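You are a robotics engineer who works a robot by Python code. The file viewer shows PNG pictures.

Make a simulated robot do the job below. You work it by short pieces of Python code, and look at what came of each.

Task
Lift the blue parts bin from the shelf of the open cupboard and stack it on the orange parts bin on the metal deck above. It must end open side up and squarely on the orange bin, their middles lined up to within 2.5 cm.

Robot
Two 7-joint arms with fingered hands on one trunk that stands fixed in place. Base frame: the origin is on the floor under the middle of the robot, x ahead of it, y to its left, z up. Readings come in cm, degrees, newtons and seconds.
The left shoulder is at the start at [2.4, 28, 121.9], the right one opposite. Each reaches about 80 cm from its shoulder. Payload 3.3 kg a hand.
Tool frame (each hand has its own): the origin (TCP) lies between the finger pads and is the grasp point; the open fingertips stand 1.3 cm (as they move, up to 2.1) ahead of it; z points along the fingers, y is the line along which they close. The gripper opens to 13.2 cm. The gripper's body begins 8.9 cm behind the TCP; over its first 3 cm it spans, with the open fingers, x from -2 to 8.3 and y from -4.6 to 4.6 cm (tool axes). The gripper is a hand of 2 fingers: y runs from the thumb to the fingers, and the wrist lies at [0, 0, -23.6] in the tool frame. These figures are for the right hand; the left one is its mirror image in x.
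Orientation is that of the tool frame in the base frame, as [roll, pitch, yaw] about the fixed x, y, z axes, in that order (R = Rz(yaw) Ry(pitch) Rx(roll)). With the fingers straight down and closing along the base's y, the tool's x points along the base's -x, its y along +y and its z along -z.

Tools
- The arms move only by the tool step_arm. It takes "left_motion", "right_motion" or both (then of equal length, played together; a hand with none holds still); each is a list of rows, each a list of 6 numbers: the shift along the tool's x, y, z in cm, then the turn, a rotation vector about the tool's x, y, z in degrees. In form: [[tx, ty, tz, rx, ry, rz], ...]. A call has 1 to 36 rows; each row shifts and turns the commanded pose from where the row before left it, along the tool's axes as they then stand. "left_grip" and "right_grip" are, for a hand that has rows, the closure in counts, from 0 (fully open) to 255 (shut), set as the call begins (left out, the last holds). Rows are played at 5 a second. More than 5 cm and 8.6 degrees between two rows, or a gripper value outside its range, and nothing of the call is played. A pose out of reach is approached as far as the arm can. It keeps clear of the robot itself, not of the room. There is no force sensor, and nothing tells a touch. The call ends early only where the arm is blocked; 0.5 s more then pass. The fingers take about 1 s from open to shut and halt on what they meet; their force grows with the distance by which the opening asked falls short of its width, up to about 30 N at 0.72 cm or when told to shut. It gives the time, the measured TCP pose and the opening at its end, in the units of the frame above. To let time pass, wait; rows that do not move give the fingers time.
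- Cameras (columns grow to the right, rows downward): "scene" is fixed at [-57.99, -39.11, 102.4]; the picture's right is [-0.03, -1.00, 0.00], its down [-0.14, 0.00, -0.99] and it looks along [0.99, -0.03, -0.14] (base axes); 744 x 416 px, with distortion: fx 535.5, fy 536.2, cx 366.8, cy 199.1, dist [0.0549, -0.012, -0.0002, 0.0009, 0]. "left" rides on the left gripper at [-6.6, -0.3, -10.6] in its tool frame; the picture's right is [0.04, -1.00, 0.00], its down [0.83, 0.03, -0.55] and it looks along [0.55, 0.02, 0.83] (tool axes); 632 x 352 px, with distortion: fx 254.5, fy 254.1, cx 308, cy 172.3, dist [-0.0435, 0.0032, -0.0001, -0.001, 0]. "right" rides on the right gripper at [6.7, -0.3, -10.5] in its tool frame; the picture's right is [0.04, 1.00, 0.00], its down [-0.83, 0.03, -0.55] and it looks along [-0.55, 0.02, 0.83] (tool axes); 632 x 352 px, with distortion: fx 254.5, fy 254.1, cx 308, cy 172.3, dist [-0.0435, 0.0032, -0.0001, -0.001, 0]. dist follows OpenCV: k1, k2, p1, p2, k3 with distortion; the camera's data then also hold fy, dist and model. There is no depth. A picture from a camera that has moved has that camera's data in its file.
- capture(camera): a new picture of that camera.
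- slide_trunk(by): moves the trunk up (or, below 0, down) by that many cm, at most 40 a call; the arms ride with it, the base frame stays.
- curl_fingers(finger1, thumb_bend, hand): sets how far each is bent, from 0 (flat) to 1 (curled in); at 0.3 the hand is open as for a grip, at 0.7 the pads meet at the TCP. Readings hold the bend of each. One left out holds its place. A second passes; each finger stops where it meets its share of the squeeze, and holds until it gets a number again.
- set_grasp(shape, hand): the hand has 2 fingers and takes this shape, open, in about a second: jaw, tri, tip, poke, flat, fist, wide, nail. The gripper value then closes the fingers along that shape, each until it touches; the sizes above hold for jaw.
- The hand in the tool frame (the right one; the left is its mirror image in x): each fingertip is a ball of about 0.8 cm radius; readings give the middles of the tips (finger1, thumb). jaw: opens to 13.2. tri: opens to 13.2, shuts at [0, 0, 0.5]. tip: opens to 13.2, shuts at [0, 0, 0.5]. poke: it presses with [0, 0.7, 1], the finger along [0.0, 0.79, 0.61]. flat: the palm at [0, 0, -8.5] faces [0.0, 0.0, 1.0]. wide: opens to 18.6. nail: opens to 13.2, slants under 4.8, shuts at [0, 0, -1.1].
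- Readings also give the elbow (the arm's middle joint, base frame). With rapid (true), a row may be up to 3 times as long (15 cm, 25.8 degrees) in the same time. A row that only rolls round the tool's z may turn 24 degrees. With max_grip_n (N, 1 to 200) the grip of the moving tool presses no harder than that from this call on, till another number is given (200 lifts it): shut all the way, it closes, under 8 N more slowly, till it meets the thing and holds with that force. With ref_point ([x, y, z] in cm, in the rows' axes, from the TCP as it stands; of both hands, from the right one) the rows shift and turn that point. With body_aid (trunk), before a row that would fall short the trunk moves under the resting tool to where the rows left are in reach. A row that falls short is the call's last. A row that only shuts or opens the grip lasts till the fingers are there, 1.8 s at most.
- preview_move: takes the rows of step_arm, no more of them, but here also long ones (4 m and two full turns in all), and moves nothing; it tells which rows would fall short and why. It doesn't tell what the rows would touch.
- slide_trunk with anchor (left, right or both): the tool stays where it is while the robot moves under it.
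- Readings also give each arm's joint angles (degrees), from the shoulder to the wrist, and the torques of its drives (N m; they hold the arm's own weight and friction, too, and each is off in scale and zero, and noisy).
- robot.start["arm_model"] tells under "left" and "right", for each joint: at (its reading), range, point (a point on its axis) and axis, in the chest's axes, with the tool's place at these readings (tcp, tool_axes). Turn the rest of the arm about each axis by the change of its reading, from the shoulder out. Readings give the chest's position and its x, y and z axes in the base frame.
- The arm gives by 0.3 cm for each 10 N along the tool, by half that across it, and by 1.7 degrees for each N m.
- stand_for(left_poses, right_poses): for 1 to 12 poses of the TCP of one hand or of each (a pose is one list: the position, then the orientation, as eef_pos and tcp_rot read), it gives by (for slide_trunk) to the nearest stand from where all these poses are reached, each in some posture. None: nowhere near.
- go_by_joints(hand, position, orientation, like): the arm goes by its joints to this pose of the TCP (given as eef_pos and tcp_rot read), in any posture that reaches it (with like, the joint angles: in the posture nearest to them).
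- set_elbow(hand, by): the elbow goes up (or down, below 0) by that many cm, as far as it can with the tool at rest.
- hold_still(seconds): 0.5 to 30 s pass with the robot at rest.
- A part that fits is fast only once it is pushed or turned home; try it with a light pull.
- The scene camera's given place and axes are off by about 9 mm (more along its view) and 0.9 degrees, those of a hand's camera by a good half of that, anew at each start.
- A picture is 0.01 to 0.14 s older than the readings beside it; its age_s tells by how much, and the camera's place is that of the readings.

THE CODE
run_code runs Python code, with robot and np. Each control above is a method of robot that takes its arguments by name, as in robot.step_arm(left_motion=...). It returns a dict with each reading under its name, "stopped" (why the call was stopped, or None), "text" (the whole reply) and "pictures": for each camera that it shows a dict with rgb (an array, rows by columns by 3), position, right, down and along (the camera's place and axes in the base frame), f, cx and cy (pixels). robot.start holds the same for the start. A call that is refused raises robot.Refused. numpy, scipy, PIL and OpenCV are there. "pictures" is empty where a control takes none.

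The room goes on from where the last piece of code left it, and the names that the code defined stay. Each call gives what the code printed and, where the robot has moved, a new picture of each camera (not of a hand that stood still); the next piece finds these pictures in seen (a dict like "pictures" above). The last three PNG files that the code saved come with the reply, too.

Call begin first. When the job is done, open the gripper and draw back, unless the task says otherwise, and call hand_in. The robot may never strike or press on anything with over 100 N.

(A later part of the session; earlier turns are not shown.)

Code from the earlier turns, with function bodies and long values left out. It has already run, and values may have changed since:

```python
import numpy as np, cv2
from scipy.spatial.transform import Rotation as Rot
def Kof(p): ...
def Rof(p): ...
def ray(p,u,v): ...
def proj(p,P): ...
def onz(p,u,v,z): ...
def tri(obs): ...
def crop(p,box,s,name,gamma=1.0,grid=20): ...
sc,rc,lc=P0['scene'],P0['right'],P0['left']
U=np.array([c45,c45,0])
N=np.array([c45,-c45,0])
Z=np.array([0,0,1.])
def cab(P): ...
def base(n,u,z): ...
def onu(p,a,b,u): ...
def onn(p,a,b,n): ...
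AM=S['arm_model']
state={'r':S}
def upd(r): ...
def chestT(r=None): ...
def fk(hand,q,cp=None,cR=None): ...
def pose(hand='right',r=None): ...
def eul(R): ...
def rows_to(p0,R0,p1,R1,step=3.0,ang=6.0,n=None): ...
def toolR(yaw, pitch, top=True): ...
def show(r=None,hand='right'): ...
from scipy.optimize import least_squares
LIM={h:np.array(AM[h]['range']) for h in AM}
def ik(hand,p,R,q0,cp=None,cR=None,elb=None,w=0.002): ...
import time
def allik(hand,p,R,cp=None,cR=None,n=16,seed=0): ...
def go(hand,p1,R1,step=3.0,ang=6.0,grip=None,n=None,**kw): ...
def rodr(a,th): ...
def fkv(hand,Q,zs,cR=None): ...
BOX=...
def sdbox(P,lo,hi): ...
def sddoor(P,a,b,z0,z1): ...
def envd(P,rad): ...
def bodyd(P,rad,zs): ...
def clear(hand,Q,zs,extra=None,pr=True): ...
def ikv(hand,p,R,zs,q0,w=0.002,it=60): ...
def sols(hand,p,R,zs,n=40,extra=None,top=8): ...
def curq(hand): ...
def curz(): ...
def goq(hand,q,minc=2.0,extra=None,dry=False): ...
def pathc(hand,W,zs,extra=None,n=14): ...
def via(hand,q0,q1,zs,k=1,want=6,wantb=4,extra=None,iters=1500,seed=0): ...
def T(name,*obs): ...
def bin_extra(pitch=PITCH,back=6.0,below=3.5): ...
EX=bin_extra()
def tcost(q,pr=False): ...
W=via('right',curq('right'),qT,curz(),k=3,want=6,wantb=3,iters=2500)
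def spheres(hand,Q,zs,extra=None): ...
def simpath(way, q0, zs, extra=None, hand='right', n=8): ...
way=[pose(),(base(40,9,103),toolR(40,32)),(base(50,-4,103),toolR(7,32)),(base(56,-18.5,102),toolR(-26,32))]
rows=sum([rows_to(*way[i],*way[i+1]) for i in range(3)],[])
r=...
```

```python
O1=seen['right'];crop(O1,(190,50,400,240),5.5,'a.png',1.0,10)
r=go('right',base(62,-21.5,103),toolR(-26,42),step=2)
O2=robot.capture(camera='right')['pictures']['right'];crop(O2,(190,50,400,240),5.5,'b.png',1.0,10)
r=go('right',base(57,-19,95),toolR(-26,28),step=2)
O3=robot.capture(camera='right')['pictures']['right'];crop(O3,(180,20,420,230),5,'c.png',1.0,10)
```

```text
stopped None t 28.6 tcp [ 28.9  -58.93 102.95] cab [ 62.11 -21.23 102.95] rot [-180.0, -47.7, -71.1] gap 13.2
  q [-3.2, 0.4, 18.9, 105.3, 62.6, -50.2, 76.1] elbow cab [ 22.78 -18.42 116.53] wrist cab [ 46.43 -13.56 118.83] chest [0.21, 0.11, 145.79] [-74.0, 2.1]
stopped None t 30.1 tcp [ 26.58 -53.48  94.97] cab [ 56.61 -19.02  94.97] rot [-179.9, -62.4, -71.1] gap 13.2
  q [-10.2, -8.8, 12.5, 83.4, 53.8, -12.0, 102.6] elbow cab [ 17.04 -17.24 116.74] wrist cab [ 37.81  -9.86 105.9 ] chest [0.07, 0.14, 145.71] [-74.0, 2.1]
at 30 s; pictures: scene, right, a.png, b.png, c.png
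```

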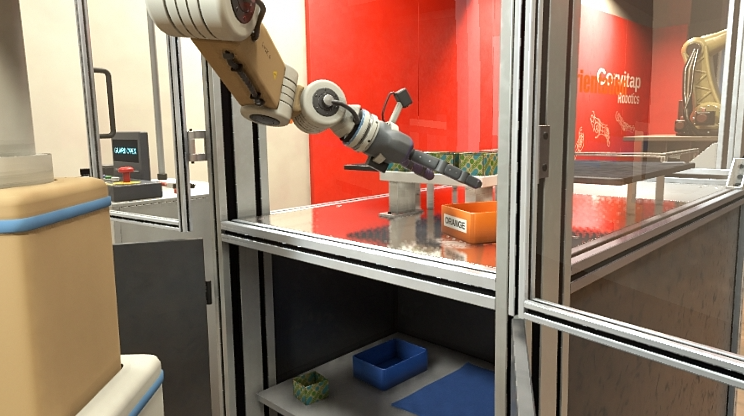

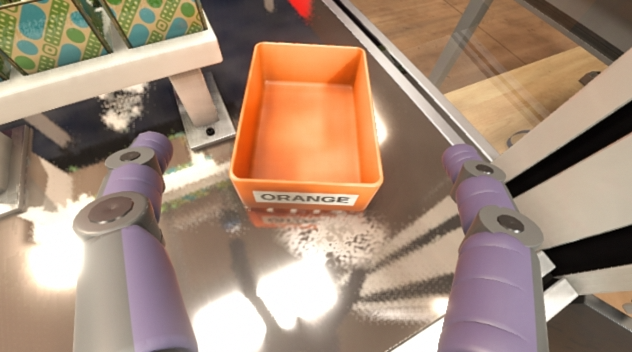

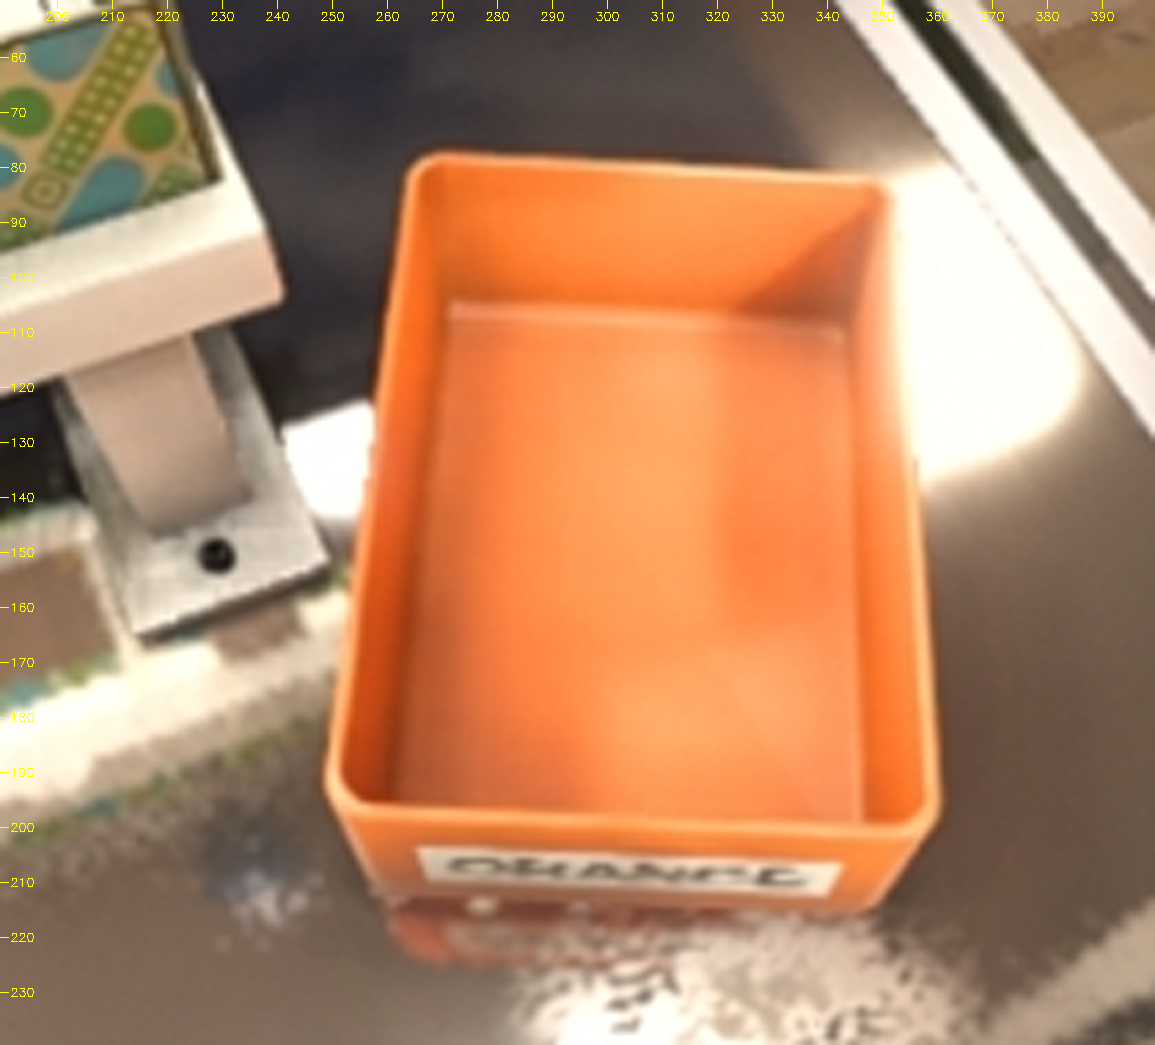

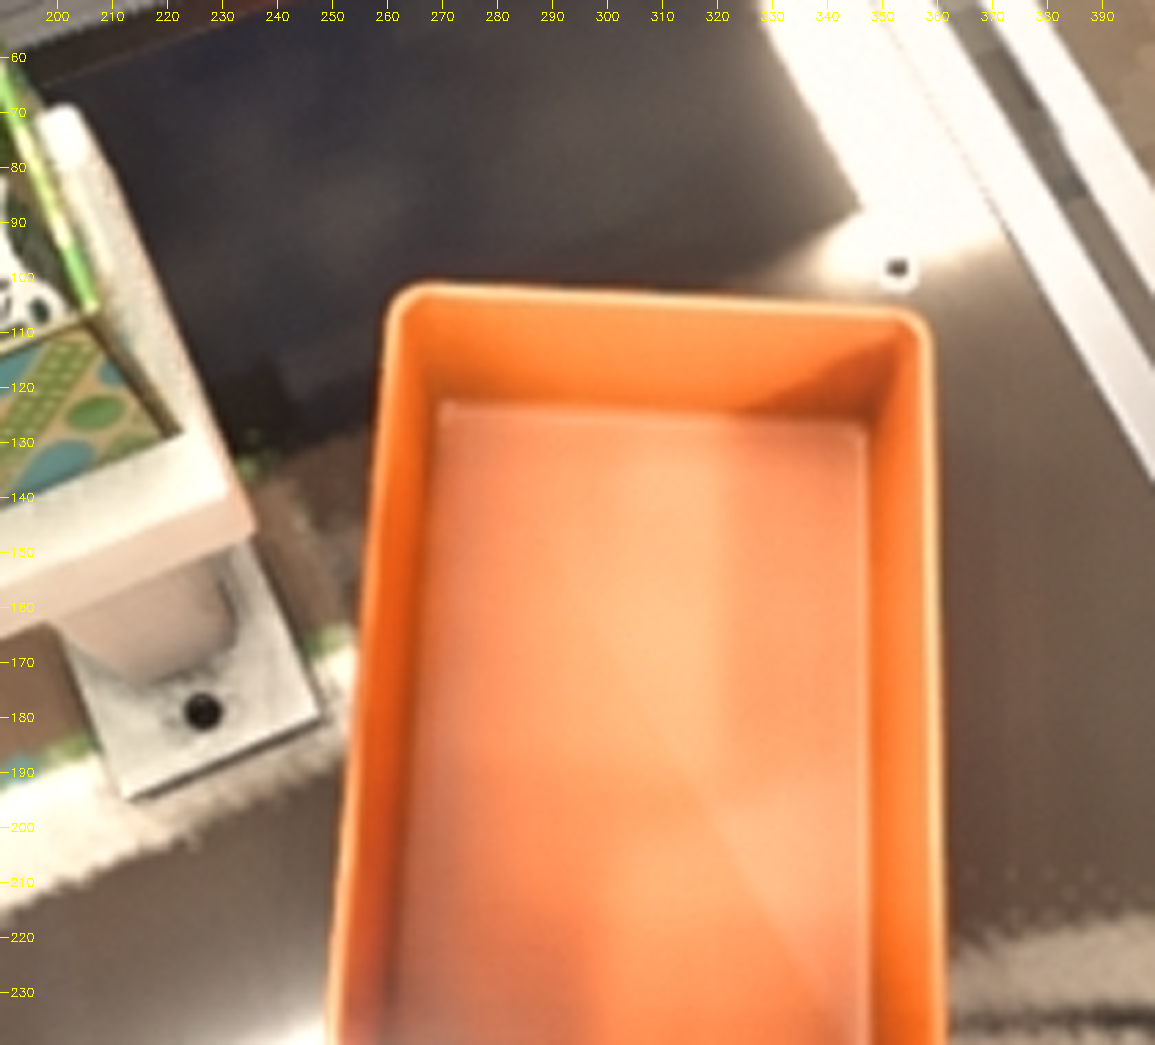

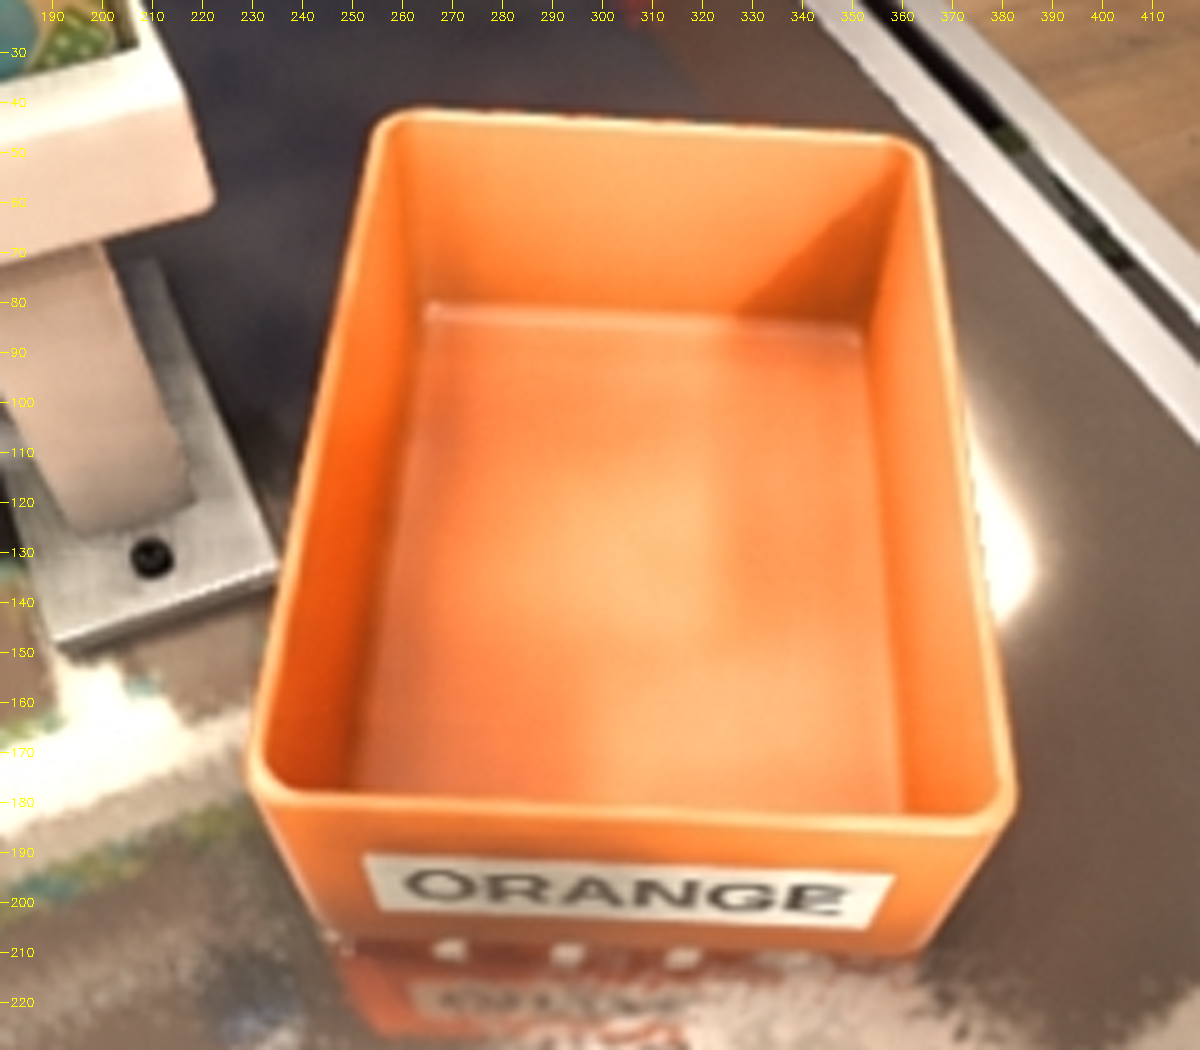

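```python
def rect(par):
    n,u,z,yaw,L,Wd=par;h=np.cos(np.radians(yaw))*N+np.sin(np.radians(yaw))*U;l=np.cross(Z,h);c=base(n,u,z)
    return c,h,l,L,Wd
def edge_res(par,obs):
    c,h,l,L,Wd=rect(par);res=[]
    for p,side,a,b in obs:
        o,d=ray(p,a,b)
        q,t={'B':(c+h*L/2,l),'F':(c-h*L/2,l),'L':(c+l*Wd/2,h),'R':(c-l*Wd/2,h)}[side]
        m=np.cross(q-o,t);m/=np.linalg.norm(m);res.append(m@d*p['f'])
    return np.array(res)
oo=[(O1,'B',275,77.3),(O1,'B',340,80.8),(O1,'L',262.3,88),(O1,'L',249.3,186),(O1,'R',352.3,90),(O1,'R',360.5,192),(O1,'F',260,197.6),(O1,'F',348,202),
    (O2,'B',270,101),(O2,'B',348,105.3),(O2,'L',259.5,112),(O2,'L',249,235),(O2,'R',359.3,116),(O2,'R',361.7,235),
    (O3,'B',266,41.3),(O3,'B',355,46.3),(O3,'L',252.8,50),(O3,'L',229.7,168),(O3,'R',365.3,55),(O3,'R',382.3,174),(O3,'F',242,180.5),(O3,'F',370,186.5)]
s=least_squares(edge_res,[65,-23.5,89.7,-26,15,10],args=(oo,));print(s.x,np.round(s.fun,1));OR=s.x
T('screw',(O1,229,150.5),(O2,226.3,179),(O3,210,131))
T('stand bottom corner',(O1,241,104),(O2,236,146),(O3,222.5,61))
T('stand top corner',(O1,237,91.5),(O2,232,139),(O3,217,41))
T('label TL',(O1,265,203.5),(O3,252,190),(sc,443.8,213.5))
T('floor corner L',(O1,272,106),(O2,270.5,124),(O3,266,81.5));T('floor corner R',(O1,342.5,110),(O2,346,128),(O3,351,87))
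c,h,l,L,Wd=rect(OR);print([cab(c+a*h*L/2+b*l*Wd/2) for a in(-1,1) for b in (1,-1)])
print(proj(sc,[c+a*h*L/2+b*l*Wd/2 for a in(-1,1) for b in (1,-1)]))
```

```text
[ 64.55 -22.95  90.45 -26.38  15.06  10.55] [-0.3 -0.6 -0.1  0.1 -0.9  0.6  0.  -1.1  0.7 -0.1  0.5  0.7  0.5  0.7
  0.3 -0.3 -0.9 -0.2 -0.6 -0.3  1.1 -0.2]
screw [ 68.52 -14.59  86.07] [0.07, 0.05, 0.07]
stand bottom corner [ 68.94 -17.64  92.67] [0.07, 0.06, 0.06]
stand top corner [ 68.98 -17.67  94.35] [0.07, 0.1, 0.04]
label TL [ 60.17 -16.3   87.71] [0.32, 0.14, 0.36]
floor corner L [ 72.87 -21.87  85.96] [0.1, 0.06, 0.07]
floor corner R [ 68.7  -30.32  85.72] [0.08, 0.03, 0.05]
[array([ 60.15, -14.88,  90.45]), array([ 55.47, -24.33,  90.45]), array([ 73.64, -21.57,  90.45]), array([ 68.96, -31.02,  90.45])]
[[435.02 196.99]
 [467.29 205.57]
 [510.64 193.18]
 [550.   200.84]]
at 30 s; pictures: none, as the robot has not moved
```

```python
BOX['stand']=([68.9,-17.7,83],[82,8,99]);BOX['carton']=([54,11.5,45],[61,19.5,50]);BOX['roll']=([50,-30,45],[58,-22,54])
for w in [(base(54,-16,102),toolR(-20,32)),(base(50,-4,103),toolR(7,32)),(base(40,9,103),toolR(40,32)),(base(27.5,14.6,102),toolR(69,32))]:
    r=go('right',*w,step=2.5,ang=5);c=clear('right',curq('right'),curz())
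    if r['stopped'] or min(x[0] for x in c if x[1]!='body')<4: break
way=[(base(27.5,14.6,57),toolR(69,32),100.7),(base(42,10,56),toolR(40,32),98),(base(54,6,55),toolR(18,32),90),(base(64,8,55),toolR(5,32),80),(base(72,10,54),toolR(0,32),73),(base(75,10,48.5),toolR(0,32),73)]
simpath(way,curq('right'),100,EX)
```

```text
stopped None t 31.3 tcp [ 27.02 -49.95 102.16] cab [ 54.43 -16.21 102.16] rot [179.4, -57.7, -64.6] gap 13.2
  q [-17.5, -10.3, 4.4, 110.7, 61.2, -26.2, 82.5] elbow cab [ 13.41 -19.19 117.54] wrist cab [ 35.72  -9.29 114.77] chest [0.15, 0.21, 145.72] [-74.0, 2.1]
  clear [(-1.0, 'body', 'upper0.7', 0), (10.5, 'postR', 'f1', 0), (11.2, 'stand', 'f2', 0), (12.2, 'wallR', 'f1', 0)]
stopped None t 33.1 tcp [ 32.26 -37.92 102.9 ] cab [ 49.62  -4.   102.9 ] rot [179.9, -58.1, -37.9] gap 13.2
  q [-26.9, -8.0, -10.2, 116.3, 48.1, -24.0, 80.3] elbow cab [ 10.58 -22.81 119.1 ] wrist cab [ 29.74  -6.44 115.37] chest [0.16, 0.2, 145.8] [-74.0, 2.1]
  clear [(-0.7, 'body', 'upper0.7', 0), (15.7, 'deck', 'f2', 0), (17.5, 'stand', 'f1', 0), (21.0, 'postL', 'f2', 0)]
stopped None t 35.0 tcp [ 34.79 -21.79 103.2 ] cab [ 40.01   9.19 103.2 ] rot [-179.5, -58.0, -5.2] gap 13.2
  q [-30.4, -0.1, -23.9, 117.6, 31.3, -25.8, 78.7] elbow cab [ 11.2  -26.45 119.41] wrist cab [ 24.76  -3.78 115.71] chest [0.15, 0.21, 145.78] [-74.0, 2.1]
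  clear [(0.5, 'body', 'fore1.0', 0), (11.4, 'postL', 'f2', 0), (12.7, 'wallL', 'f2', 0), (13.5, 'upL', 'f2', 0)]
stopped None t 37.3 tcp [ 29.91  -9.08 101.93] cab [ 27.57  14.73 101.93] rot [179.6, -58.2, 24.3] gap 13.2
  q [-31.0, 9.7, -34.0, 115.8, 15.0, -24.7, 80.4] elbow cab [ 14.5  -29.88 119.64] wrist cab [ 20.33  -3.97 114.37] chest [0.13, 0.21, 145.8] [-74.0, 2.1]
  clear [(1.8, 'body', 'fore1.0', 0), (14.2, 'postL', 'f1', 0), (15.5, 'wallL', 'f1', 0), (16.4, 'upL', 'f1', 0)]
0 err 0.0 q [-26.   0. -23. 118.  31. -29.  78.] elbow [ 13. -25.  71.]
  clear [(0.2, 'body', 'fore1.0', 7), (3.5, 'carton', 'bin', 7), (4.1, 'postL', 'bin', 5), (5.6, 'wallL', 'bin', 5)]
1 err 0.01 q [ -8. -12. -11. 121.  54. -40.  57.] elbow [ 16. -15.  62.]
  clear [(-2.0, 'body', 'upper0.7', 7), (1.2, 'carton', 'bin', 7), (5.7, 'shelf', 'bin', 7), (6.2, 'postL', 'bin', 0)]
2 err 0.01 q [ 28. -19.   1. 108.  78. -39.  30.] elbow [26. -1. 57.]
  clear [(-4.1, 'body', 'upper0.7', 5), (1.2, 'carton', 'bin', 7), (5.7, 'shelf', 'bin', 3), (6.5, 'deck', 'fore1.0', 7)]
3 err 0.0 q [ 49. -14.   8.  85.  78. -38.  35.] elbow [33.  3. 56.]
  clear [(-2.7, 'body', 'upper0.7', 0), (1.0, 'carton', 'bin', 1), (4.7, 'shelf', 'bin', 7), (5.9, 'postL', 'fore1.0', 7)]
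4 err 0.0 q [ 46. -11.  12.  76.  63. -37.  51.] elbow [34.  1. 55.]
  clear [(-0.8, 'shelf', 'bin', 7), (1.8, 'body', 'upper0.7', 0), (1.9, 'carton', 'h2', 7), (6.0, 'postL', 'fore1.0', 0)]
at 37 s; pictures: scene, right
```

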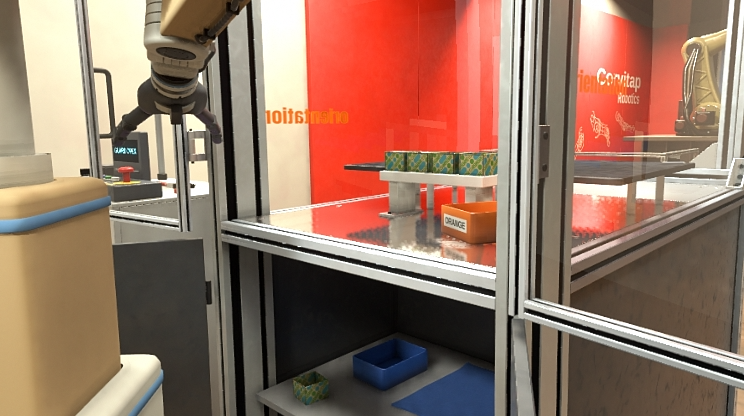

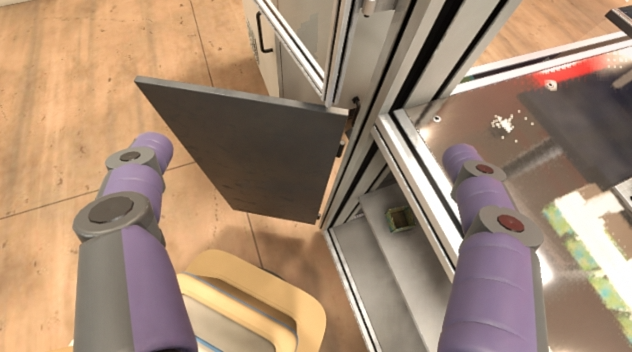

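```python
ways=[(base(27.5,14.6,58),69,102),(base(40,8,58),45,102),(base(48,3,58),28,102),(base(55,2,57),18,96),(base(61,3,56.5),10,88),(base(66,6,56),4,80),(base(70,9,55),0,73)]
def best_q(p,R,zs,qref,extra,pr=True):
    def cost(q):
        pp,RR,pts=fkv('right',q,zs);P,rad,nm=spheres('right',q[None],zs,extra)
        D=envd(P[:,:7],rad[:7]);e=np.min([d.min() for d in D.values()]);b=bodyd(P,rad,zs)[0]
        mg=np.minimum(q-LIM['right'][:,0],LIM['right'][:,1]-q)
        return np.concatenate([3*(pp[0]-p),90*Rot.from_matrix(RR[0]@R.T).as_rotvec(),[0.5*max(0,7-e)],0.5*np.maximum(0,3-b),0.1*np.maximum(0,22-mg),0.006*(q-qref)])
    s=least_squares(cost,qref,max_nfev=80);q,e,pts=ikv('right',p,R,zs,s.x)
    if pr: print('zs',zs,'q',np.round(q),'elbow',np.round(cab(pts[3])),'err',round(e,2));clear('right',q,zs,extra)
    return q
q=curq('right');QS=[]
for p,y,z_ in ways:
    q=best_q(p,toolR(y,32),z_,q,EX);QS.append(q)
simpath([(ways[-1][0],toolR(0,32)),(base(75,10,48.5),toolR(0,32))],q,73)
```

```text
zs 102 q [ -7.  28. -72. 114.  47. -30.  94.] elbow [ 27. -28.  75.] err 0.0
  clear [(2.5, 'body', 'fore1.0', 0), (7.7, 'postL', 'bin', 0), (8.3, 'doorL', 'bin', 0), (8.5, 'wallL', 'bin', 0)]
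zs 102 q [-10.  31. -61. 115.  60. -32. 100.] elbow [ 28. -30.  76.] err 0.0
  clear [(4.0, 'body', 'fore1.0', 0), (6.5, 'carton', 'bin', 0), (7.2, 'postL', 'bin', 0), (8.1, 'doorR', 'upper1.0', 0)]
zs 102 q [-13.  27. -47. 112.  62. -35. 102.] elbow [ 26. -30.  76.] err 0.0
  clear [(4.4, 'carton', 'bin', 0), (5.2, 'body', 'fore1.0', 0), (7.2, 'deck', 'cam', 0), (8.7, 'shelf', 'bin', 0)]
zs 96 q [-10.  18. -29. 117.  62. -45.  88.] elbow [ 25. -26.  68.] err 0.0
  clear [(4.2, 'body', 'fore1.0', 0), (4.2, 'carton', 'bin', 0), (6.9, 'deck', 'wrist', 0), (7.7, 'shelf', 'bin', 0)]
zs 88 q [  7.  -1. -11. 118.  72. -50.  52.] elbow [ 25. -13.  59.] err 0.0
  clear [(1.7, 'body', 'upper0.7', 0), (5.3, 'carton', 'f2', 0), (5.8, 'deck', 'wrist', 0), (7.2, 'shelf', 'bin', 0)]
zs 80 q [ 31. -12.  -0. 108.  83. -44.  29.] elbow [29. -2. 57.] err 0.0
  clear [(-1.0, 'body', 'upper0.7', 0), (2.7, 'carton', 'bin', 0), (5.2, 'deck', 'fore1.0', 0), (6.7, 'shelf', 'bin', 0)]
zs 73 q [ 49. -16.   8.  92.  83. -37.  26.] elbow [32.  3. 56.] err 0.01
  clear [(1.0, 'body', 'upper0.7', 0), (3.4, 'carton', 'bin', 0), (5.4, 'deck', 'fore1.0', 0), (5.7, 'shelf', 'bin', 0)]
0 err 0.0 q [ 46. -12.  13.  76.  62. -36.  50.] elbow [33.  1. 55.]
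  clear [(1.1, 'body', 'upper0.7', 0), (1.7, 'shelf', 'f1', 7), (1.9, 'carton', 'h2', 7), (6.4, 'deck', 'fore1.0', 0)]
at 37 s; pictures: none, as the robot has not moved
```

```python
def traj_res(X,pend,Rend,q0,z0,extra):
    K=len(X)//8;X=X.reshape(K,8);Q=np.vstack([q0,X[:,:7]]);ZS=np.r_[z0,X[:,7]]
    # states: waypoint, arm moved first (old height), half way
    QQ=np.vstack([Q[1:],Q[1:],(Q[1:]+Q[:-1])/2]);ZZ=np.r_[ZS[1:],ZS[:-1],ZS[:-1]]
    P,rad,nm=spheres('right',QQ,ZZ,extra);D=envd(P,rad);b=bodyd(P,rad,ZZ)
    lowk=['shelf','carton'];e=np.min([d for k,d in D.items() if k not in lowk],0);e2=np.min([D[k] for k in lowk],0)
    p,R,pts=fkv('right',Q[1:],ZS[1:])
    mg=np.minimum(Q[1:]-LIM['right'][:,0],LIM['right'][:,1]-Q[1:])
    return np.concatenate([np.maximum(0,5.5-e).ravel(),np.maximum(0,3.5-e2).ravel(),0.7*np.maximum(0,3-b).ravel(),
        2*(np.degrees(np.arcsin(-R[:,2,2]))-32),2*np.degrees(R[:,2,1]),5*(p[-1]-pend),100*Rot.from_matrix(R[-1]@Rend.T).as_rotvec(),
        0.15*np.maximum(0,16-mg).ravel(),0.03*np.diff(Q,axis=0).ravel(),0.1*np.diff(ZS),3*np.maximum(0,72.5-ZS)])
def traj_print(X,extra):
    for x in X.reshape(-1,8):
        p,R,pts=fkv('right',x[:7],x[7]);R=R[0]
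        print('zs %.1f'%x[7],'q',np.round(x[:7]),'tcp',np.round(cab(p[0]),1),'yaw %.0f'%np.degrees(np.arctan2(R[:,2]@U,R[:,2]@N)),'elb',np.round(cab(pts[0,3])),clear('right',x[:7],x[7],extra,False)[:2])
t=time.time();TR={}
for name,qe in [('A',np.array([47,27,-46,85,53,-77,113.]))]:
    X0=np.hstack([np.linspace(QS[0],qe,9)[1:],np.linspace(102,73,9)[1:,None]]).ravel()
    s=least_squares(traj_res,X0,args=(base(74,10,53.5),toolR(0,32),QS[0],102,EX),max_nfev=60)
    print(name,s.cost,time.time()-t);traj_print(s.x,EX);TR[name]=s.x
```

```text
A 0.9978295361591767 6.77006983757019
zs 100.4 q [ -9.  32. -65. 116.  48. -30.  98.] tcp [33.  12.2 56.6] yaw 62 elb [ 28. -30.  74.] [(3.4, 'body', 'wrist', 0), (6.5, 'postL', 'bin', 0)]
zs 98.7 q [-10.  35. -60. 120.  50. -33. 100.] tcp [37.8 10.  56.6] yaw 55 elb [ 29. -31.  74.] [(3.7, 'body', 'wrist', 0), (5.5, 'postL', 'bin', 0)]
zs 97.1 q [ -6.  35. -51. 120.  56. -44. 103.] tcp [48.   7.5 57.4] yaw 39 elb [ 31. -30.  72.] [(4.0, 'carton', 'bin', 0), (4.6, 'body', 'fore1.0', 0)]
zs 94.1 q [ -2.  34. -42. 112.  63. -51. 106.] tcp [57.4  1.7 54.5] yaw 19 elb [ 32. -28.  69.] [(3.5, 'carton', 'bin', 0), (5.2, 'shelf', 'bin', 0)]
zs 90.7 q [  8.  32. -38. 104.  63. -59. 107.] tcp [64.   1.5 53.2] yaw 10 elb [ 35. -24.  66.] [(3.5, 'carton', 'f2', 0), (3.9, 'shelf', 'bin', 0)]
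zs 87.9 q [ 19.  29. -37.  95.  59. -64. 108.] tcp [68.6  3.8 52.8] yaw 6 elb [ 38. -20.  64.] [(3.5, 'carton', 'bin', 0), (3.5, 'shelf', 'bin', 0)]
zs 85.7 q [ 29.  26. -38.  84.  55. -66. 111.] tcp [71.8  7.  52.8] yaw 3 elb [ 40. -16.  63.] [(3.5, 'shelf', 'bin', 0), (4.3, 'carton', 'bin', 0)]
zs 84.8 q [ 39.  21. -41.  72.  53. -67. 114.] tcp [74.  10.  53.5] yaw 0 elb [ 41. -11.  64.] [(4.2, 'shelf', 'bin', 0), (5.5, 'carton', 'h2', 0)]
at 37 s; pictures: none, as the robot has not moved
```

```python
XA=TR['A'].reshape(-1,8)
for z_ in (130,110,100,85): clear('right',curq('right'),z_);clear('left',curq('left'),z_)
r=upd(robot.slide_trunk(by=-22));show(r);clear('right',curq('right'),curz())
r=upd(robot.slide_trunk(by=102-curz()));show(r);clear('right',curq('right'),curz());show(r,'left')
```

```text
clear [(1.8, 'body', 'fore1.0', 0), (6.7, 'deck', 'f1', 0), (14.2, 'postL', 'f1', 0), (15.5, 'wallL', 'f1', 0)]
  clear [(2.0, 'body', 'f2', 0), (32.1, 'doorL', 'h2', 0), (32.4, 'upL', 'f1', 0), (36.9, 'wallL', 'f1', 0)]
  clear [(1.8, 'body', 'fore1.0', 0), (14.0, 'deck', 'f1b', 0), (14.2, 'postL', 'f1', 0), (14.8, 'doorR', 'upper1.0', 0)]
  clear [(2.0, 'body', 'f2', 0), (15.8, 'doorL', 'f1b', 0), (32.4, 'upL', 'f1', 0), (36.9, 'wallL', 'f1', 0)]
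  clear [(1.8, 'body', 'fore1.0', 0), (14.2, 'postL', 'f1', 0), (14.5, 'doorR', 'upper1.0', 0), (15.5, 'wallL', 'f1', 0)]
  clear [(2.0, 'body', 'f2', 0), (9.8, 'doorL', 'f1', 0), (32.4, 'upL', 'f1', 0), (36.9, 'wallL', 'f1', 0)]
  clear [(1.8, 'body', 'fore1.0', 0), (13.8, 'shelf', 'f1', 0), (14.2, 'postL', 'f1', 0), (14.5, 'doorR', 'upper1.0', 0)]
  clear [(2.0, 'body', 'f2', 0), (8.3, 'doorL', 'f1', 0), (33.3, 'upL', 'f1', 0), (36.9, 'wallL', 'f1', 0)]
stopped None t 40.5 tcp [29.74 -9.34 79.87] cab [27.63 14.42 79.87] rot [179.6, -58.2, 24.3] gap 13.2
  q [-34.6, 3.3, -26.0, 116.1, 6.5, -23.6, 76.5] elbow cab [ 11.26 -29.25  99.09] wrist cab [20.39 -4.28 92.31] chest [0.44, 0.22, 124.08] [-52.0, 24.1]
  clear [(1.6, 'body', 'fore1.0', 0), (6.4, 'deck', 'f1', 0), (13.9, 'postL', 'f1', 0), (15.2, 'wallL', 'f1', 0)]
stopped None t 43.8 tcp [29.71 -9.24 57.83] cab [27.54 14.47 57.83] rot [179.6, -58.2, 24.3] gap 13.2
  q [-35.1, -0.6, -22.2, 118.4, 2.0, -21.9, 72.7] elbow cab [  9.59 -27.82  78.01] wrist cab [20.3  -4.23 70.27] chest [2.28, 0.21, 101.65] [-29.9, 46.2]
  clear [(0.7, 'body', 'fore1.0', 0), (12.0, 'postL', 'f1', 0), (13.3, 'wallL', 'f1', 0), (14.3, 'doorL', 'f1', 0)]
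stopped None t 43.8 tcp [22.62 22.82 88.86] cab [-0.14 32.13 88.86] rot [0.7, 68.1, -74.6] gap 13.21
  q [-20.5, 89.0, -43.7, 127.9, 43.9, 61.0, 143.7] elbow cab [-36.77  43.84  98.28] wrist cab [-19.04  43.2   80.06] chest [2.28, 0.21, 101.65] [-29.9, 46.2]
at 44 s; pictures: scene, right, left
```

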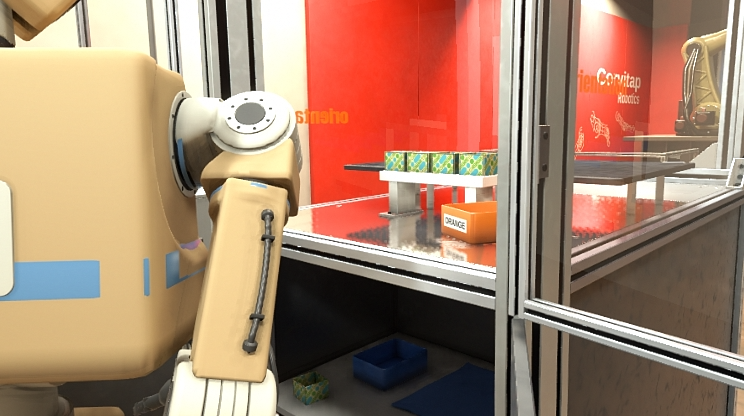

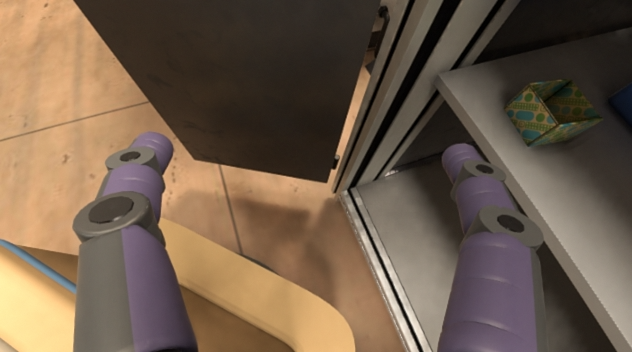

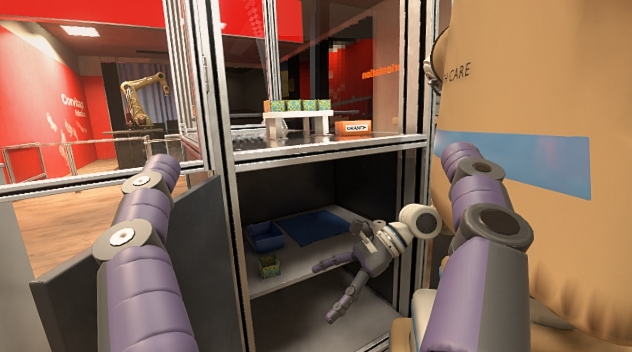

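```python
print(state['r']['chest axes'])
p0,R0=pose()
r=upd(robot.slide_trunk(by=-4));show(r);print(r['chest axes'])
```

```text
[[0.994, -0.0002, -0.1093], [0.0, 1.0, -0.0016], [0.1093, 0.0016, 0.994]]
stopped None t 44.9 tcp [29.79 -9.35 53.83] cab [27.68 14.45 53.83] rot [179.6, -58.2, 24.3] gap 13.2
  q [-35.1, -1.8, -20.8, 118.5, 0.2, -20.9, 71.8] elbow cab [  9.14 -27.72  74.46] wrist cab [20.43 -4.25 66.27] chest [2.96, 0.13, 97.81] [-25.9, 50.2]
[[0.9905, -0.0002, -0.1374], [0.0, 1.0, -0.0016], [0.1374, 0.0016, 0.9905]]
at 45 s; pictures: scene, right, left
```

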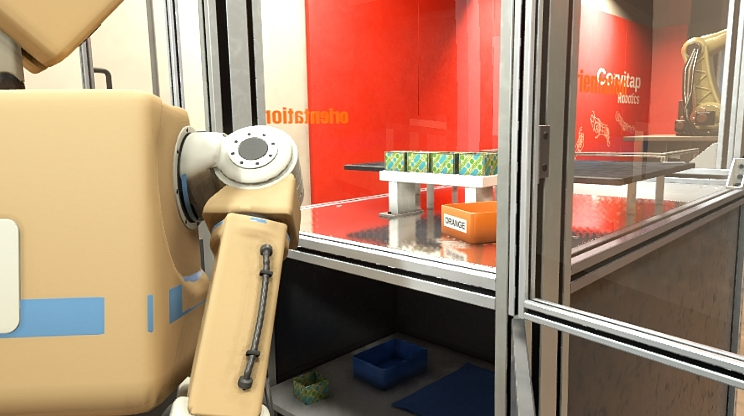

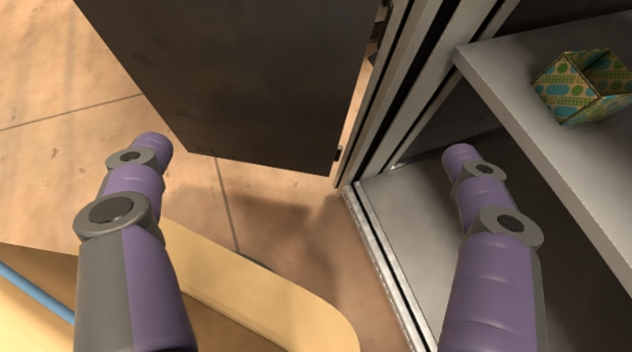

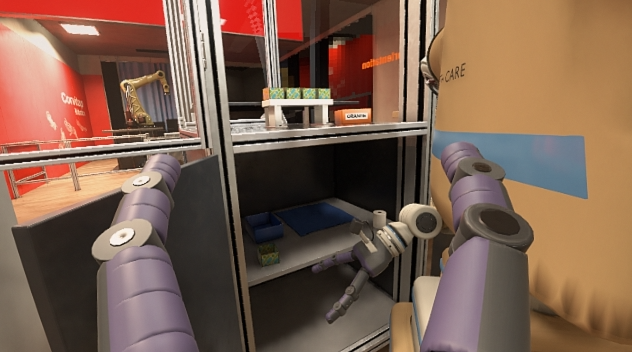

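```python
BOWZ=[72,85,97.8,101.65,112,124,146];BOWT=[0.36,0.24,0.138,0.1095,0.05,0.015,0.004]
def bow(zs,n):
    zs=np.broadcast_to(np.asarray(zs,float),(n,));th=np.interp(zs,BOWZ,BOWT)
    R=rodr(np.array([0,1.,0]),th);t=np.stack([21.5*th,0.15+0*th,zs],1);return R,t
def fkv(hand,Q,zs,cR=None):
    m=AM[hand];Q=np.atleast_2d(Q);n=len(Q);R,t=bow(zs,n);pts=[]
    for i in range(7):
        p=np.array(m['point'][i]);a=np.array(m['axis'][i]);a=a/np.linalg.norm(a)
        pts.append(R@p+t)
        Ri=rodr(a,np.radians(Q[:,i]-m['at'][i]))
        t=np.einsum('nij,nj->ni',R,p-Ri@p)+t;R=R@Ri
    return R@np.array(m['tcp'])+t,R@np.array(m['tool_axes']).T,np.stack(pts,1)
def bodyd(P,rad,zs):
    R,t=bow(zs,len(P));Pc=np.einsum('nji,nkj->nki',R,P-t[:,None])
    Pz=P.copy();Pz[...,2]-=t[:,2:3]
    d1=sdbox(Pc,[-12,-16,-20],[9,16,12])-4-rad
    d2=sdbox(Pz,[-14,-13,-130],[13,13,-40])-1-rad
    d=np.minimum(d1,d2);d[:,0]+=5;return d
print(fkv('right',curq('right'),curz())[0],pose()[0]);clear('right',curq('right'),curz())
q0=best_q(base(27.5,14.6,56),toolR(69,32),100,QS[0],EX)
s=least_squares(traj_res,TR['A'],args=(base(74,10,53.5),toolR(0,32),q0,100,EX),max_nfev=60)
print(s.cost);traj_print(s.x,EX);TR['B']=s.x
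for z_ in (92,89,86): simpath([(base(74,10,53.5),toolR(0,32)),(base(75.5,10,48),toolR(0,32))],s.x[-8:-1],z_)
```

```text
[[29.43 -9.21 54.07]] [29.79 -9.35 53.83]
  clear [(0.6, 'body', 'fore1.0', 0), (14.0, 'postL', 'f1', 0), (15.3, 'wallL', 'f1', 0), (15.8, 'shelf', 'f1', 0)]
zs 100 q [  3.  30. -83. 115.  57. -30.  95.] elbow [ 30. -26.  73.] err 0.0
  clear [(1.5, 'body', 'h1', 0), (7.0, 'deck', 'upper1.0', 0), (7.7, 'postL', 'bin', 0), (8.3, 'doorL', 'bin', 0)]
254.52926301152064
zs 99.4 q [ -3.  35. -70. 116.  61. -29. 101.] tcp [37.5  9.4 54.9] yaw 52 elb [ 30. -29.  74.] [(4.0, 'body', 'fore1.0', 0), (6.1, 'postL', 'bin', 0)]
zs 98.9 q [ -7.  37. -56. 118.  64. -34. 104.] tcp [46.2  4.1 55.8] yaw 36 elb [ 30. -31.  74.] [(3.7, 'carton', 'bin', 0), (5.0, 'body', 'fore1.0', 0)]
zs 96.9 q [ -9.  36. -43. 118.  65. -41. 107.] tcp [53.7 -1.1 55.1] yaw 22 elb [ 30. -31.  73.] [(5.2, 'carton', 'bin', 0), (5.5, 'doorR', 'upper1.0', 0)]
zs 96.3 q [ -9.  35. -30. 113.  63. -46. 111.] tcp [60.  -6.7 54.7] yaw 7 elb [ 30. -31.  72.] [(5.4, 'shelf', 'bin', 0), (6.0, 'doorR', 'upper1.0', 0)]
zs 96.7 q [ -6.  33. -18. 101.  49. -48. 123.] tcp [ 66.3 -10.4  53.4] yaw -1 elb [ 31. -30.  72.] [(4.1, 'shelf', 'bin', 0), (5.6, 'roll', 'f1b', 0)]
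zs 97.6 q [ -8.  33. -11.  99.  39. -45. 127.] tcp [ 68.1 -12.2  54.1] yaw -1 elb [ 31. -30.  73.] [(4.8, 'shelf', 'bin', 0), (5.8, 'postR', 'upper1.0', 0)]
zs 85.1 q [ 13.  11.  -2.  87.  14. -33. 104.] tcp [68.   8.8 39.1] yaw 25 elb [ 30. -17.  56.] [(-5.0, 'shelf', 'h2', 0), (1.9, 'carton', 'h2', 0)]
zs 95.5 q [ 34.   8. -17.  62.  46. -40. 107.] tcp [73.9  9.6 53.5] yaw 1 elb [36. -8. 70.] [(4.1, 'shelf', 'bin', 0), (4.8, 'deck', 'upper0.7', 0)]
0 err 0.01 q [ 39.   7. -16.  51.  43. -34. 112.] elbow [37. -6. 68.]
  clear [(1.2, 'shelf', 'f1', 7), (2.0, 'carton', 'h2', 7), (4.9, 'deck', 'upper0.7', 7), (5.8, 'body', 'upper0.7', 6)]
0 err 0.0 q [ 38.   8. -17.  62.  47. -41. 106.] elbow [37. -7. 64.]
  clear [(1.2, 'shelf', 'f1', 7), (2.0, 'carton', 'h2', 7), (6.2, 'body', 'upper0.7', 7), (6.6, 'deck', 'upper0.7', 0)]
0 err 0.0 q [ 39.  10. -19.  70.  52. -47. 100.] elbow [38. -7. 61.]
  clear [(1.2, 'shelf', 'f2', 7), (2.0, 'carton', 'h2', 7), (6.7, 'body', 'upper0.7', 7), (7.2, 'deck', 'upper0.4', 0)]
at 45 s; pictures: none, as the robot has not moved
```

```python
ways=[(base(27.5,14.6,56),69,99),(base(37,9.5,56),52,99),(base(46,4,56),36,99),(base(54,0,55.5),22,99),(base(61,0,54.5),12,97),(base(61,0,54.5),12,92),(base(66,3,54.5),7,92),(base(70.5,7,54.5),3,92),(base(74,10,53.5),0,92)]
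q=q0;QS=[]
for p,y,z_ in ways:
    q=best_q(p,toolR(y,32),z_,q,EX);QS.append(q)
```

```text
zs 99 q [  6.  30. -86. 118.  61. -31.  93.] elbow [ 31. -26.  72.] err 0.01
  clear [(0.9, 'body', 'wrist', 0), (6.8, 'deck', 'upper1.0', 0), (7.7, 'postL', 'bin', 0), (8.2, 'postR', 'upper1.0', 0)]
zs 99 q [ -4.  34. -69. 120.  63. -30.  96.] elbow [ 30. -29.  74.] err 0.0
  clear [(2.5, 'body', 'fore1.0', 0), (6.2, 'postL', 'bin', 0), (7.3, 'postR', 'upper1.0', 0), (7.4, 'deck', 'upper1.0', 0)]
zs 99 q [-14.  32. -46. 119.  56. -32. 101.] elbow [ 27. -32.  74.] err 0.0
  clear [(3.9, 'carton', 'bin', 0), (4.5, 'body', 'fore1.0', 0), (6.7, 'shelf', 'bin', 0), (7.0, 'doorR', 'upper1.0', 0)]
zs 99 q [-10.  32. -38. 113.  57. -38. 109.] elbow [ 29. -30.  74.] err 0.0
  clear [(4.4, 'carton', 'bin', 0), (6.2, 'shelf', 'bin', 0), (7.2, 'doorR', 'upper1.0', 0), (7.7, 'body', 'fore1.0', 0)]
zs 97 q [  0.  29. -32. 106.  57. -46. 109.] elbow [ 31. -26.  71.] err 0.0
  clear [(4.9, 'carton', 'f2', 0), (5.2, 'shelf', 'bin', 0), (7.7, 'postR', 'upper1.0', 0), (7.8, 'deck', 'wrist', 0)]
zs 92 q [ -0.  22. -23. 118.  62. -50.  90.] elbow [ 29. -25.  64.] err 0.0
  clear [(4.9, 'carton', 'f2', 0), (5.2, 'shelf', 'bin', 0), (7.8, 'deck', 'wrist', 0), (8.6, 'body', 'fore1.0', 0)]
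zs 92 q [ 13.  18. -22. 105.  62. -52.  90.] elbow [ 32. -19.  64.] err 0.0
  clear [(4.2, 'carton', 'bin', 0), (5.2, 'shelf', 'bin', 0), (7.8, 'deck', 'wrist', 0), (8.0, 'body', 'upper0.7', 0)]
zs 92 q [ 26.  13. -21.  87.  59. -51.  93.] elbow [ 35. -12.  65.] err 0.0
  clear [(3.5, 'carton', 'bin', 0), (5.2, 'shelf', 'bin', 0), (6.6, 'body', 'upper0.7', 0), (7.2, 'deck', 'upper0.7', 0)]
zs 92 q [ 36.   0.  -6.  69.  51. -37.  88.] elbow [34. -5. 67.] err 0.0
  clear [(3.8, 'body', 'upper0.7', 0), (4.2, 'shelf', 'bin', 0), (5.5, 'carton', 'h2', 0), (6.9, 'deck', 'upper0.7', 0)]
at 45 s; pictures: none, as the robot has not moved
```

```python
def gow(p,R,q,minc=3.0,extra=None):
    q,e,_=ikv('right',p,R,curz(),q)
    c=clear('right',np.linspace(curq('right'),q,20),curz(),extra)
    if e>0.2 or min(x[0] for x in c if x[1]!='body')<minc or min(x[0] for x in c if x[1]=='body')<-1: print('NOT MOVED',e);return None
    r=upd(robot.go_by_joints(hand='right',position=[float(x) for x in p],orientation=[float(x) for x in eul(R)],like=[float(x) for x in q]))
    show(r);return r
r=upd(robot.slide_trunk(by=1.3));show(r)
for i in (1,2,3):
    r=gow(ways[i][0],toolR(ways[i][1],32),QS[i])
    if r is None or r['stopped']: break
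```

```text
stopped None t 45.8 tcp [29.78 -9.31 55.1 ] cab [27.64 14.47 55.1 ] rot [179.7, -58.0, 24.4] gap 13.2
  q [-35.5, -2.6, -20.3, 119.0, -0.4, -21.8, 71.4] elbow cab [  9.06 -27.53  75.72] wrist cab [20.48 -4.22 67.61] chest [2.78, 0.11, 98.8] [-27.2, 48.9]
  clear [(-0.4, 'body', 'fore1.0', 7), (7.2, 'postR', 'upper1.0', 19), (7.5, 'deck', 'upper1.0', 19), (7.6, 'doorR', 'upper1.0', 19)]
stopped None t 48.1 tcp [ 32.94 -19.51  55.96] cab [37.09  9.5  55.96] rot [179.6, -57.8, 7.3] gap 13.2
  q [-7.6, 32.0, -65.3, 120.7, 60.5, -29.2, 93.5] elbow cab [ 28.52 -29.86  73.41] wrist cab [24.75 -6.2  68.54] chest [2.77, 0.07, 99.03] [-27.2, 48.9]
  clear [(2.0, 'body', 'fore1.0', 0), (7.0, 'doorR', 'upper1.0', 19), (8.4, 'postR', 'upper1.0', 0), (8.7, 'deck', 'upper1.0', 0)]
stopped None t 49.2 tcp [ 35.36 -29.7   56.07] cab [46.    4.   56.07] rot [179.9, -58.0, -9.0] gap 13.2
  q [-14.6, 31.7, -46.7, 120.2, 57.8, -31.3, 99.8] elbow cab [ 27.41 -31.69  74.22] wrist cab [29.79 -7.73 68.58] chest [2.77, 0.05, 99.0] [-27.2, 48.9]
  clear [(4.2, 'body', 'fore1.0', 0), (6.3, 'carton', 'f2', 19), (6.9, 'doorR', 'upper1.0', 0), (7.7, 'postR', 'upper1.0', 19)]
stopped None t 50.1 tcp [ 38.26 -38.22  55.5 ] cab [54.08  0.03 55.5 ] rot [179.8, -58.1, -22.7] gap 13.2
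  q [-11.7, 30.8, -36.1, 114.2, 57.0, -37.6, 107.0] elbow cab [ 28.32 -30.72  73.45] wrist cab [35.51 -7.5  67.97] chest [2.79, 0.04, 99.02] [-27.2, 48.9]
at 50 s; pictures: scene, right, left
```

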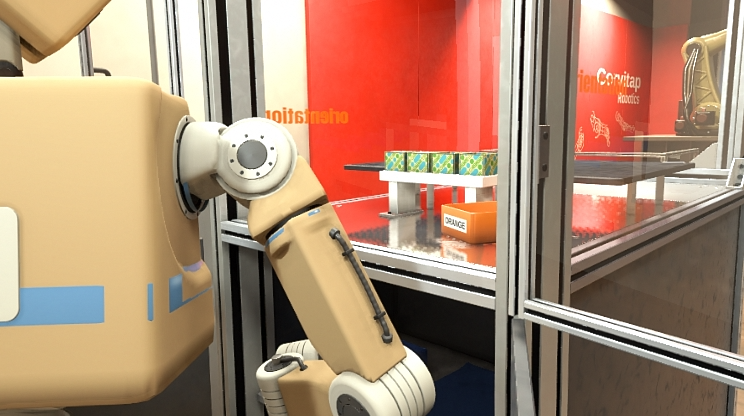

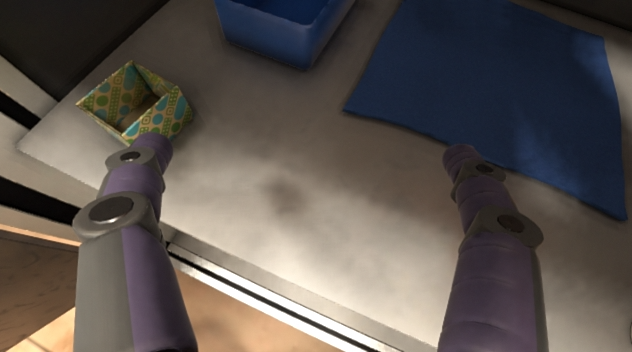

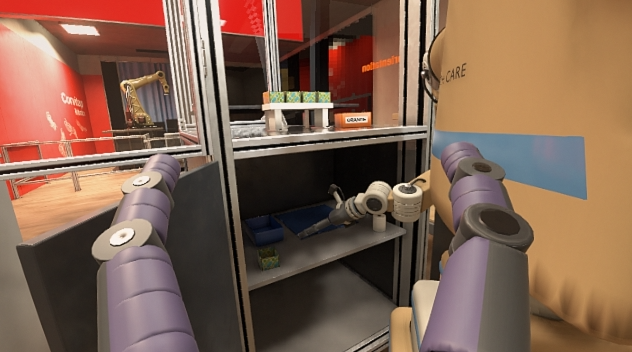

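```python
B0=seen['right']
r=go('right',base(61,0,55.5),toolR(12,32),step=2,ang=4);clear('right',curq('right'),curz())
B1=robot.capture(camera='right')['pictures']['right']
r=upd(robot.slide_trunk(by=-7,anchor='right'));show(r);clear('right',curq('right'),curz());print(r['chest axes'])
simpath([pose(),(base(66,4,55.5),toolR(7,32)),(base(70.5,8,55.5),toolR(3,32)),(base(74,10,54),toolR(0,32)),(base(75.5,10,48.5),toolR(0,32))],curq('right'),curz())
```

```text
stopped None t 51.4 tcp [ 43.04 -43.15  55.46] cab [60.95 -0.08 55.46] rot [-179.8, -57.9, -33.2] gap 13.2
  q [-1.4, 26.3, -30.0, 104.1, 55.5, -44.3, 109.1] elbow cab [ 30.12 -26.04  72.07] wrist cab [41.39 -4.25 68.  ] chest [2.88, 0.14, 98.86] [-27.2, 48.9]
  clear [(5.9, 'carton', 'f2', 0), (6.7, 'deck', 'wrist', 0), (8.8, 'shelf', 'f1', 0), (8.9, 'postR', 'upper1.0', 0)]
stopped None t 53.1 tcp [ 43.07 -43.19  55.51] cab [61.   -0.08 55.51] rot [-179.8, -57.9, -33.2] gap 13.2
  q [2.4, 26.3, -28.8, 120.9, 71.3, -52.7, 86.4] elbow cab [ 31.05 -25.24  64.93] wrist cab [41.44 -4.25 68.05] chest [3.97, 0.11, 92.16] [-20.2, 55.9]
  clear [(6.2, 'carton', 'f2', 0), (6.4, 'deck', 'wrist', 0), (8.0, 'body', 'fore1.0', 0), (8.7, 'postR', 'upper1.0', 0)]
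[[0.9823, -0.0002, -0.1872], [0.0, 1.0, -0.0008], [0.1872, 0.0008, 0.9823]]
0 err 0.0 q [ 16.  21. -28. 104.  68. -55.  89.] elbow [ 34. -18.  65.]
  clear [(4.9, 'carton', 'f2', 3), (6.7, 'deck', 'wrist', 0), (8.7, 'postR', 'upper1.0', 0), (8.7, 'shelf', 'f1', 1)]
1 err 0.0 q [ 29.  15. -26.  86.  62. -54.  95.] elbow [ 36. -12.  66.]
  clear [(6.0, 'deck', 'upper0.7', 7), (6.2, 'carton', 'f2b', 0), (7.2, 'body', 'upper0.7', 7), (8.7, 'shelf', 'f2', 0)]
2 err 0.0 q [ 36.  11. -23.  69.  54. -49. 103.] elbow [37. -8. 67.]
  clear [(4.8, 'deck', 'upper0.7', 7), (6.0, 'carton', 'h2', 7), (6.7, 'body', 'upper0.7', 7), (7.2, 'shelf', 'f2', 7)]
3 err 0.01 q [ 39.   9. -20.  52.  43. -37. 115.] elbow [37. -7. 68.]
  clear [(1.7, 'shelf', 'f1', 7), (2.3, 'carton', 'h2', 7), (4.5, 'deck', 'upper0.7', 7), (6.3, 'body', 'upper0.7', 7)]
at 53 s; pictures: scene, right, left
```

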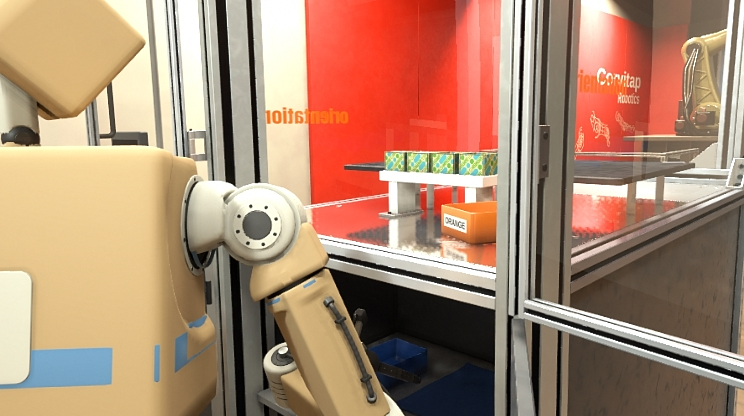

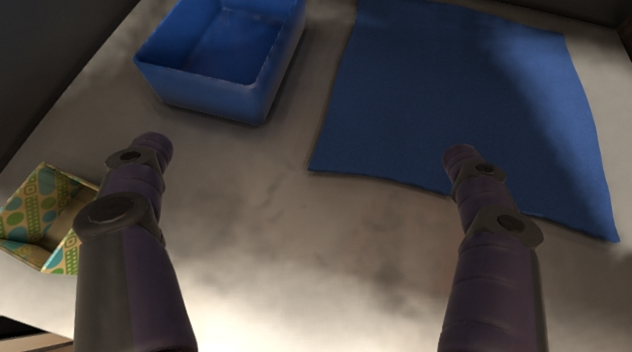

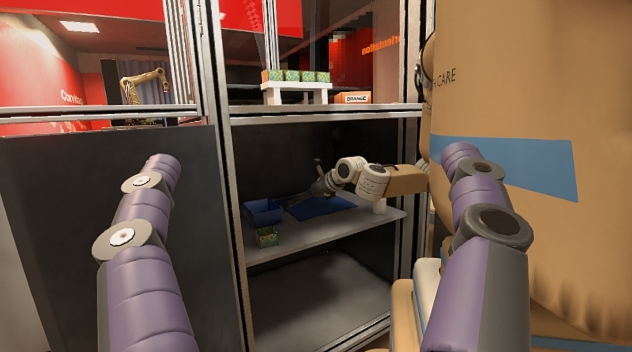

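```python
r=go('right',base(66,4,55.5),toolR(7,32),step=2,ang=4);clear('right',curq('right'),curz())
B2=robot.capture(camera='right')['pictures']['right']
r=upd(robot.slide_trunk(by=-3,anchor='right'));show(r)
r=go('right',base(71,9.5,55.5),toolR(0,32),step=2,ang=4);clear('right',curq('right'),curz())
B3=robot.capture(camera='right')['pictures']['right']
crop(B1,(110,0,340,150),5.5,'a.png',0.55,10);crop(B2,(130,0,370,190),5,'b.png',0.55,10);crop(B3,(190,10,430,230),5,'c.png',0.55,10)
```

```text
stopped None t 54.3 tcp [ 49.62 -43.71  55.52] cab [65.99  4.18 55.52] rot [180.0, -58.1, -38.0] gap 13.2
  q [15.5, 16.7, -23.9, 105.9, 68.3, -52.8, 83.5] elbow cab [ 32.94 -17.03  63.69] wrist cab [46.11  1.74 67.99] chest [4.15, 0.05, 91.97] [-20.2, 55.9]
  clear [(6.3, 'carton', 'f2', 0), (6.4, 'deck', 'wrist', 0), (7.5, 'body', 'upper0.7', 0), (9.3, 'shelf', 'f1', 0)]
stopped None t 55.5 tcp [ 49.64 -43.71  55.52] cab [66.01  4.19 55.52] rot [180.0, -58.1, -38.0] gap 13.2
  q [19.6, 16.1, -24.4, 111.7, 78.9, -55.7, 70.3] elbow cab [ 33.75 -15.72  61.07] wrist cab [46.12  1.75 67.99] chest [4.68, 0.14, 89.14] [-17.2, 58.9]
stopped None t 56.8 tcp [ 56.99 -43.59  55.36] cab [71.12  9.48 55.36] rot [179.9, -58.1, -45.0] gap 13.2
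  q [34.5, 1.5, -13.7, 88.2, 70.4, -46.2, 71.5] elbow cab [34.17 -5.54 62.53] wrist cab [51.09  9.52 67.83] chest [5.0, 0.08, 88.92] [-17.2, 58.9]
  clear [(3.8, 'body', 'upper0.7', 0), (6.2, 'deck', 'wrist', 0), (7.6, 'carton', 'h2', 0), (8.5, 'postL', 'fore1.0', 0)]
at 57 s; pictures: scene, right, left, a.png, b.png, c.png
```

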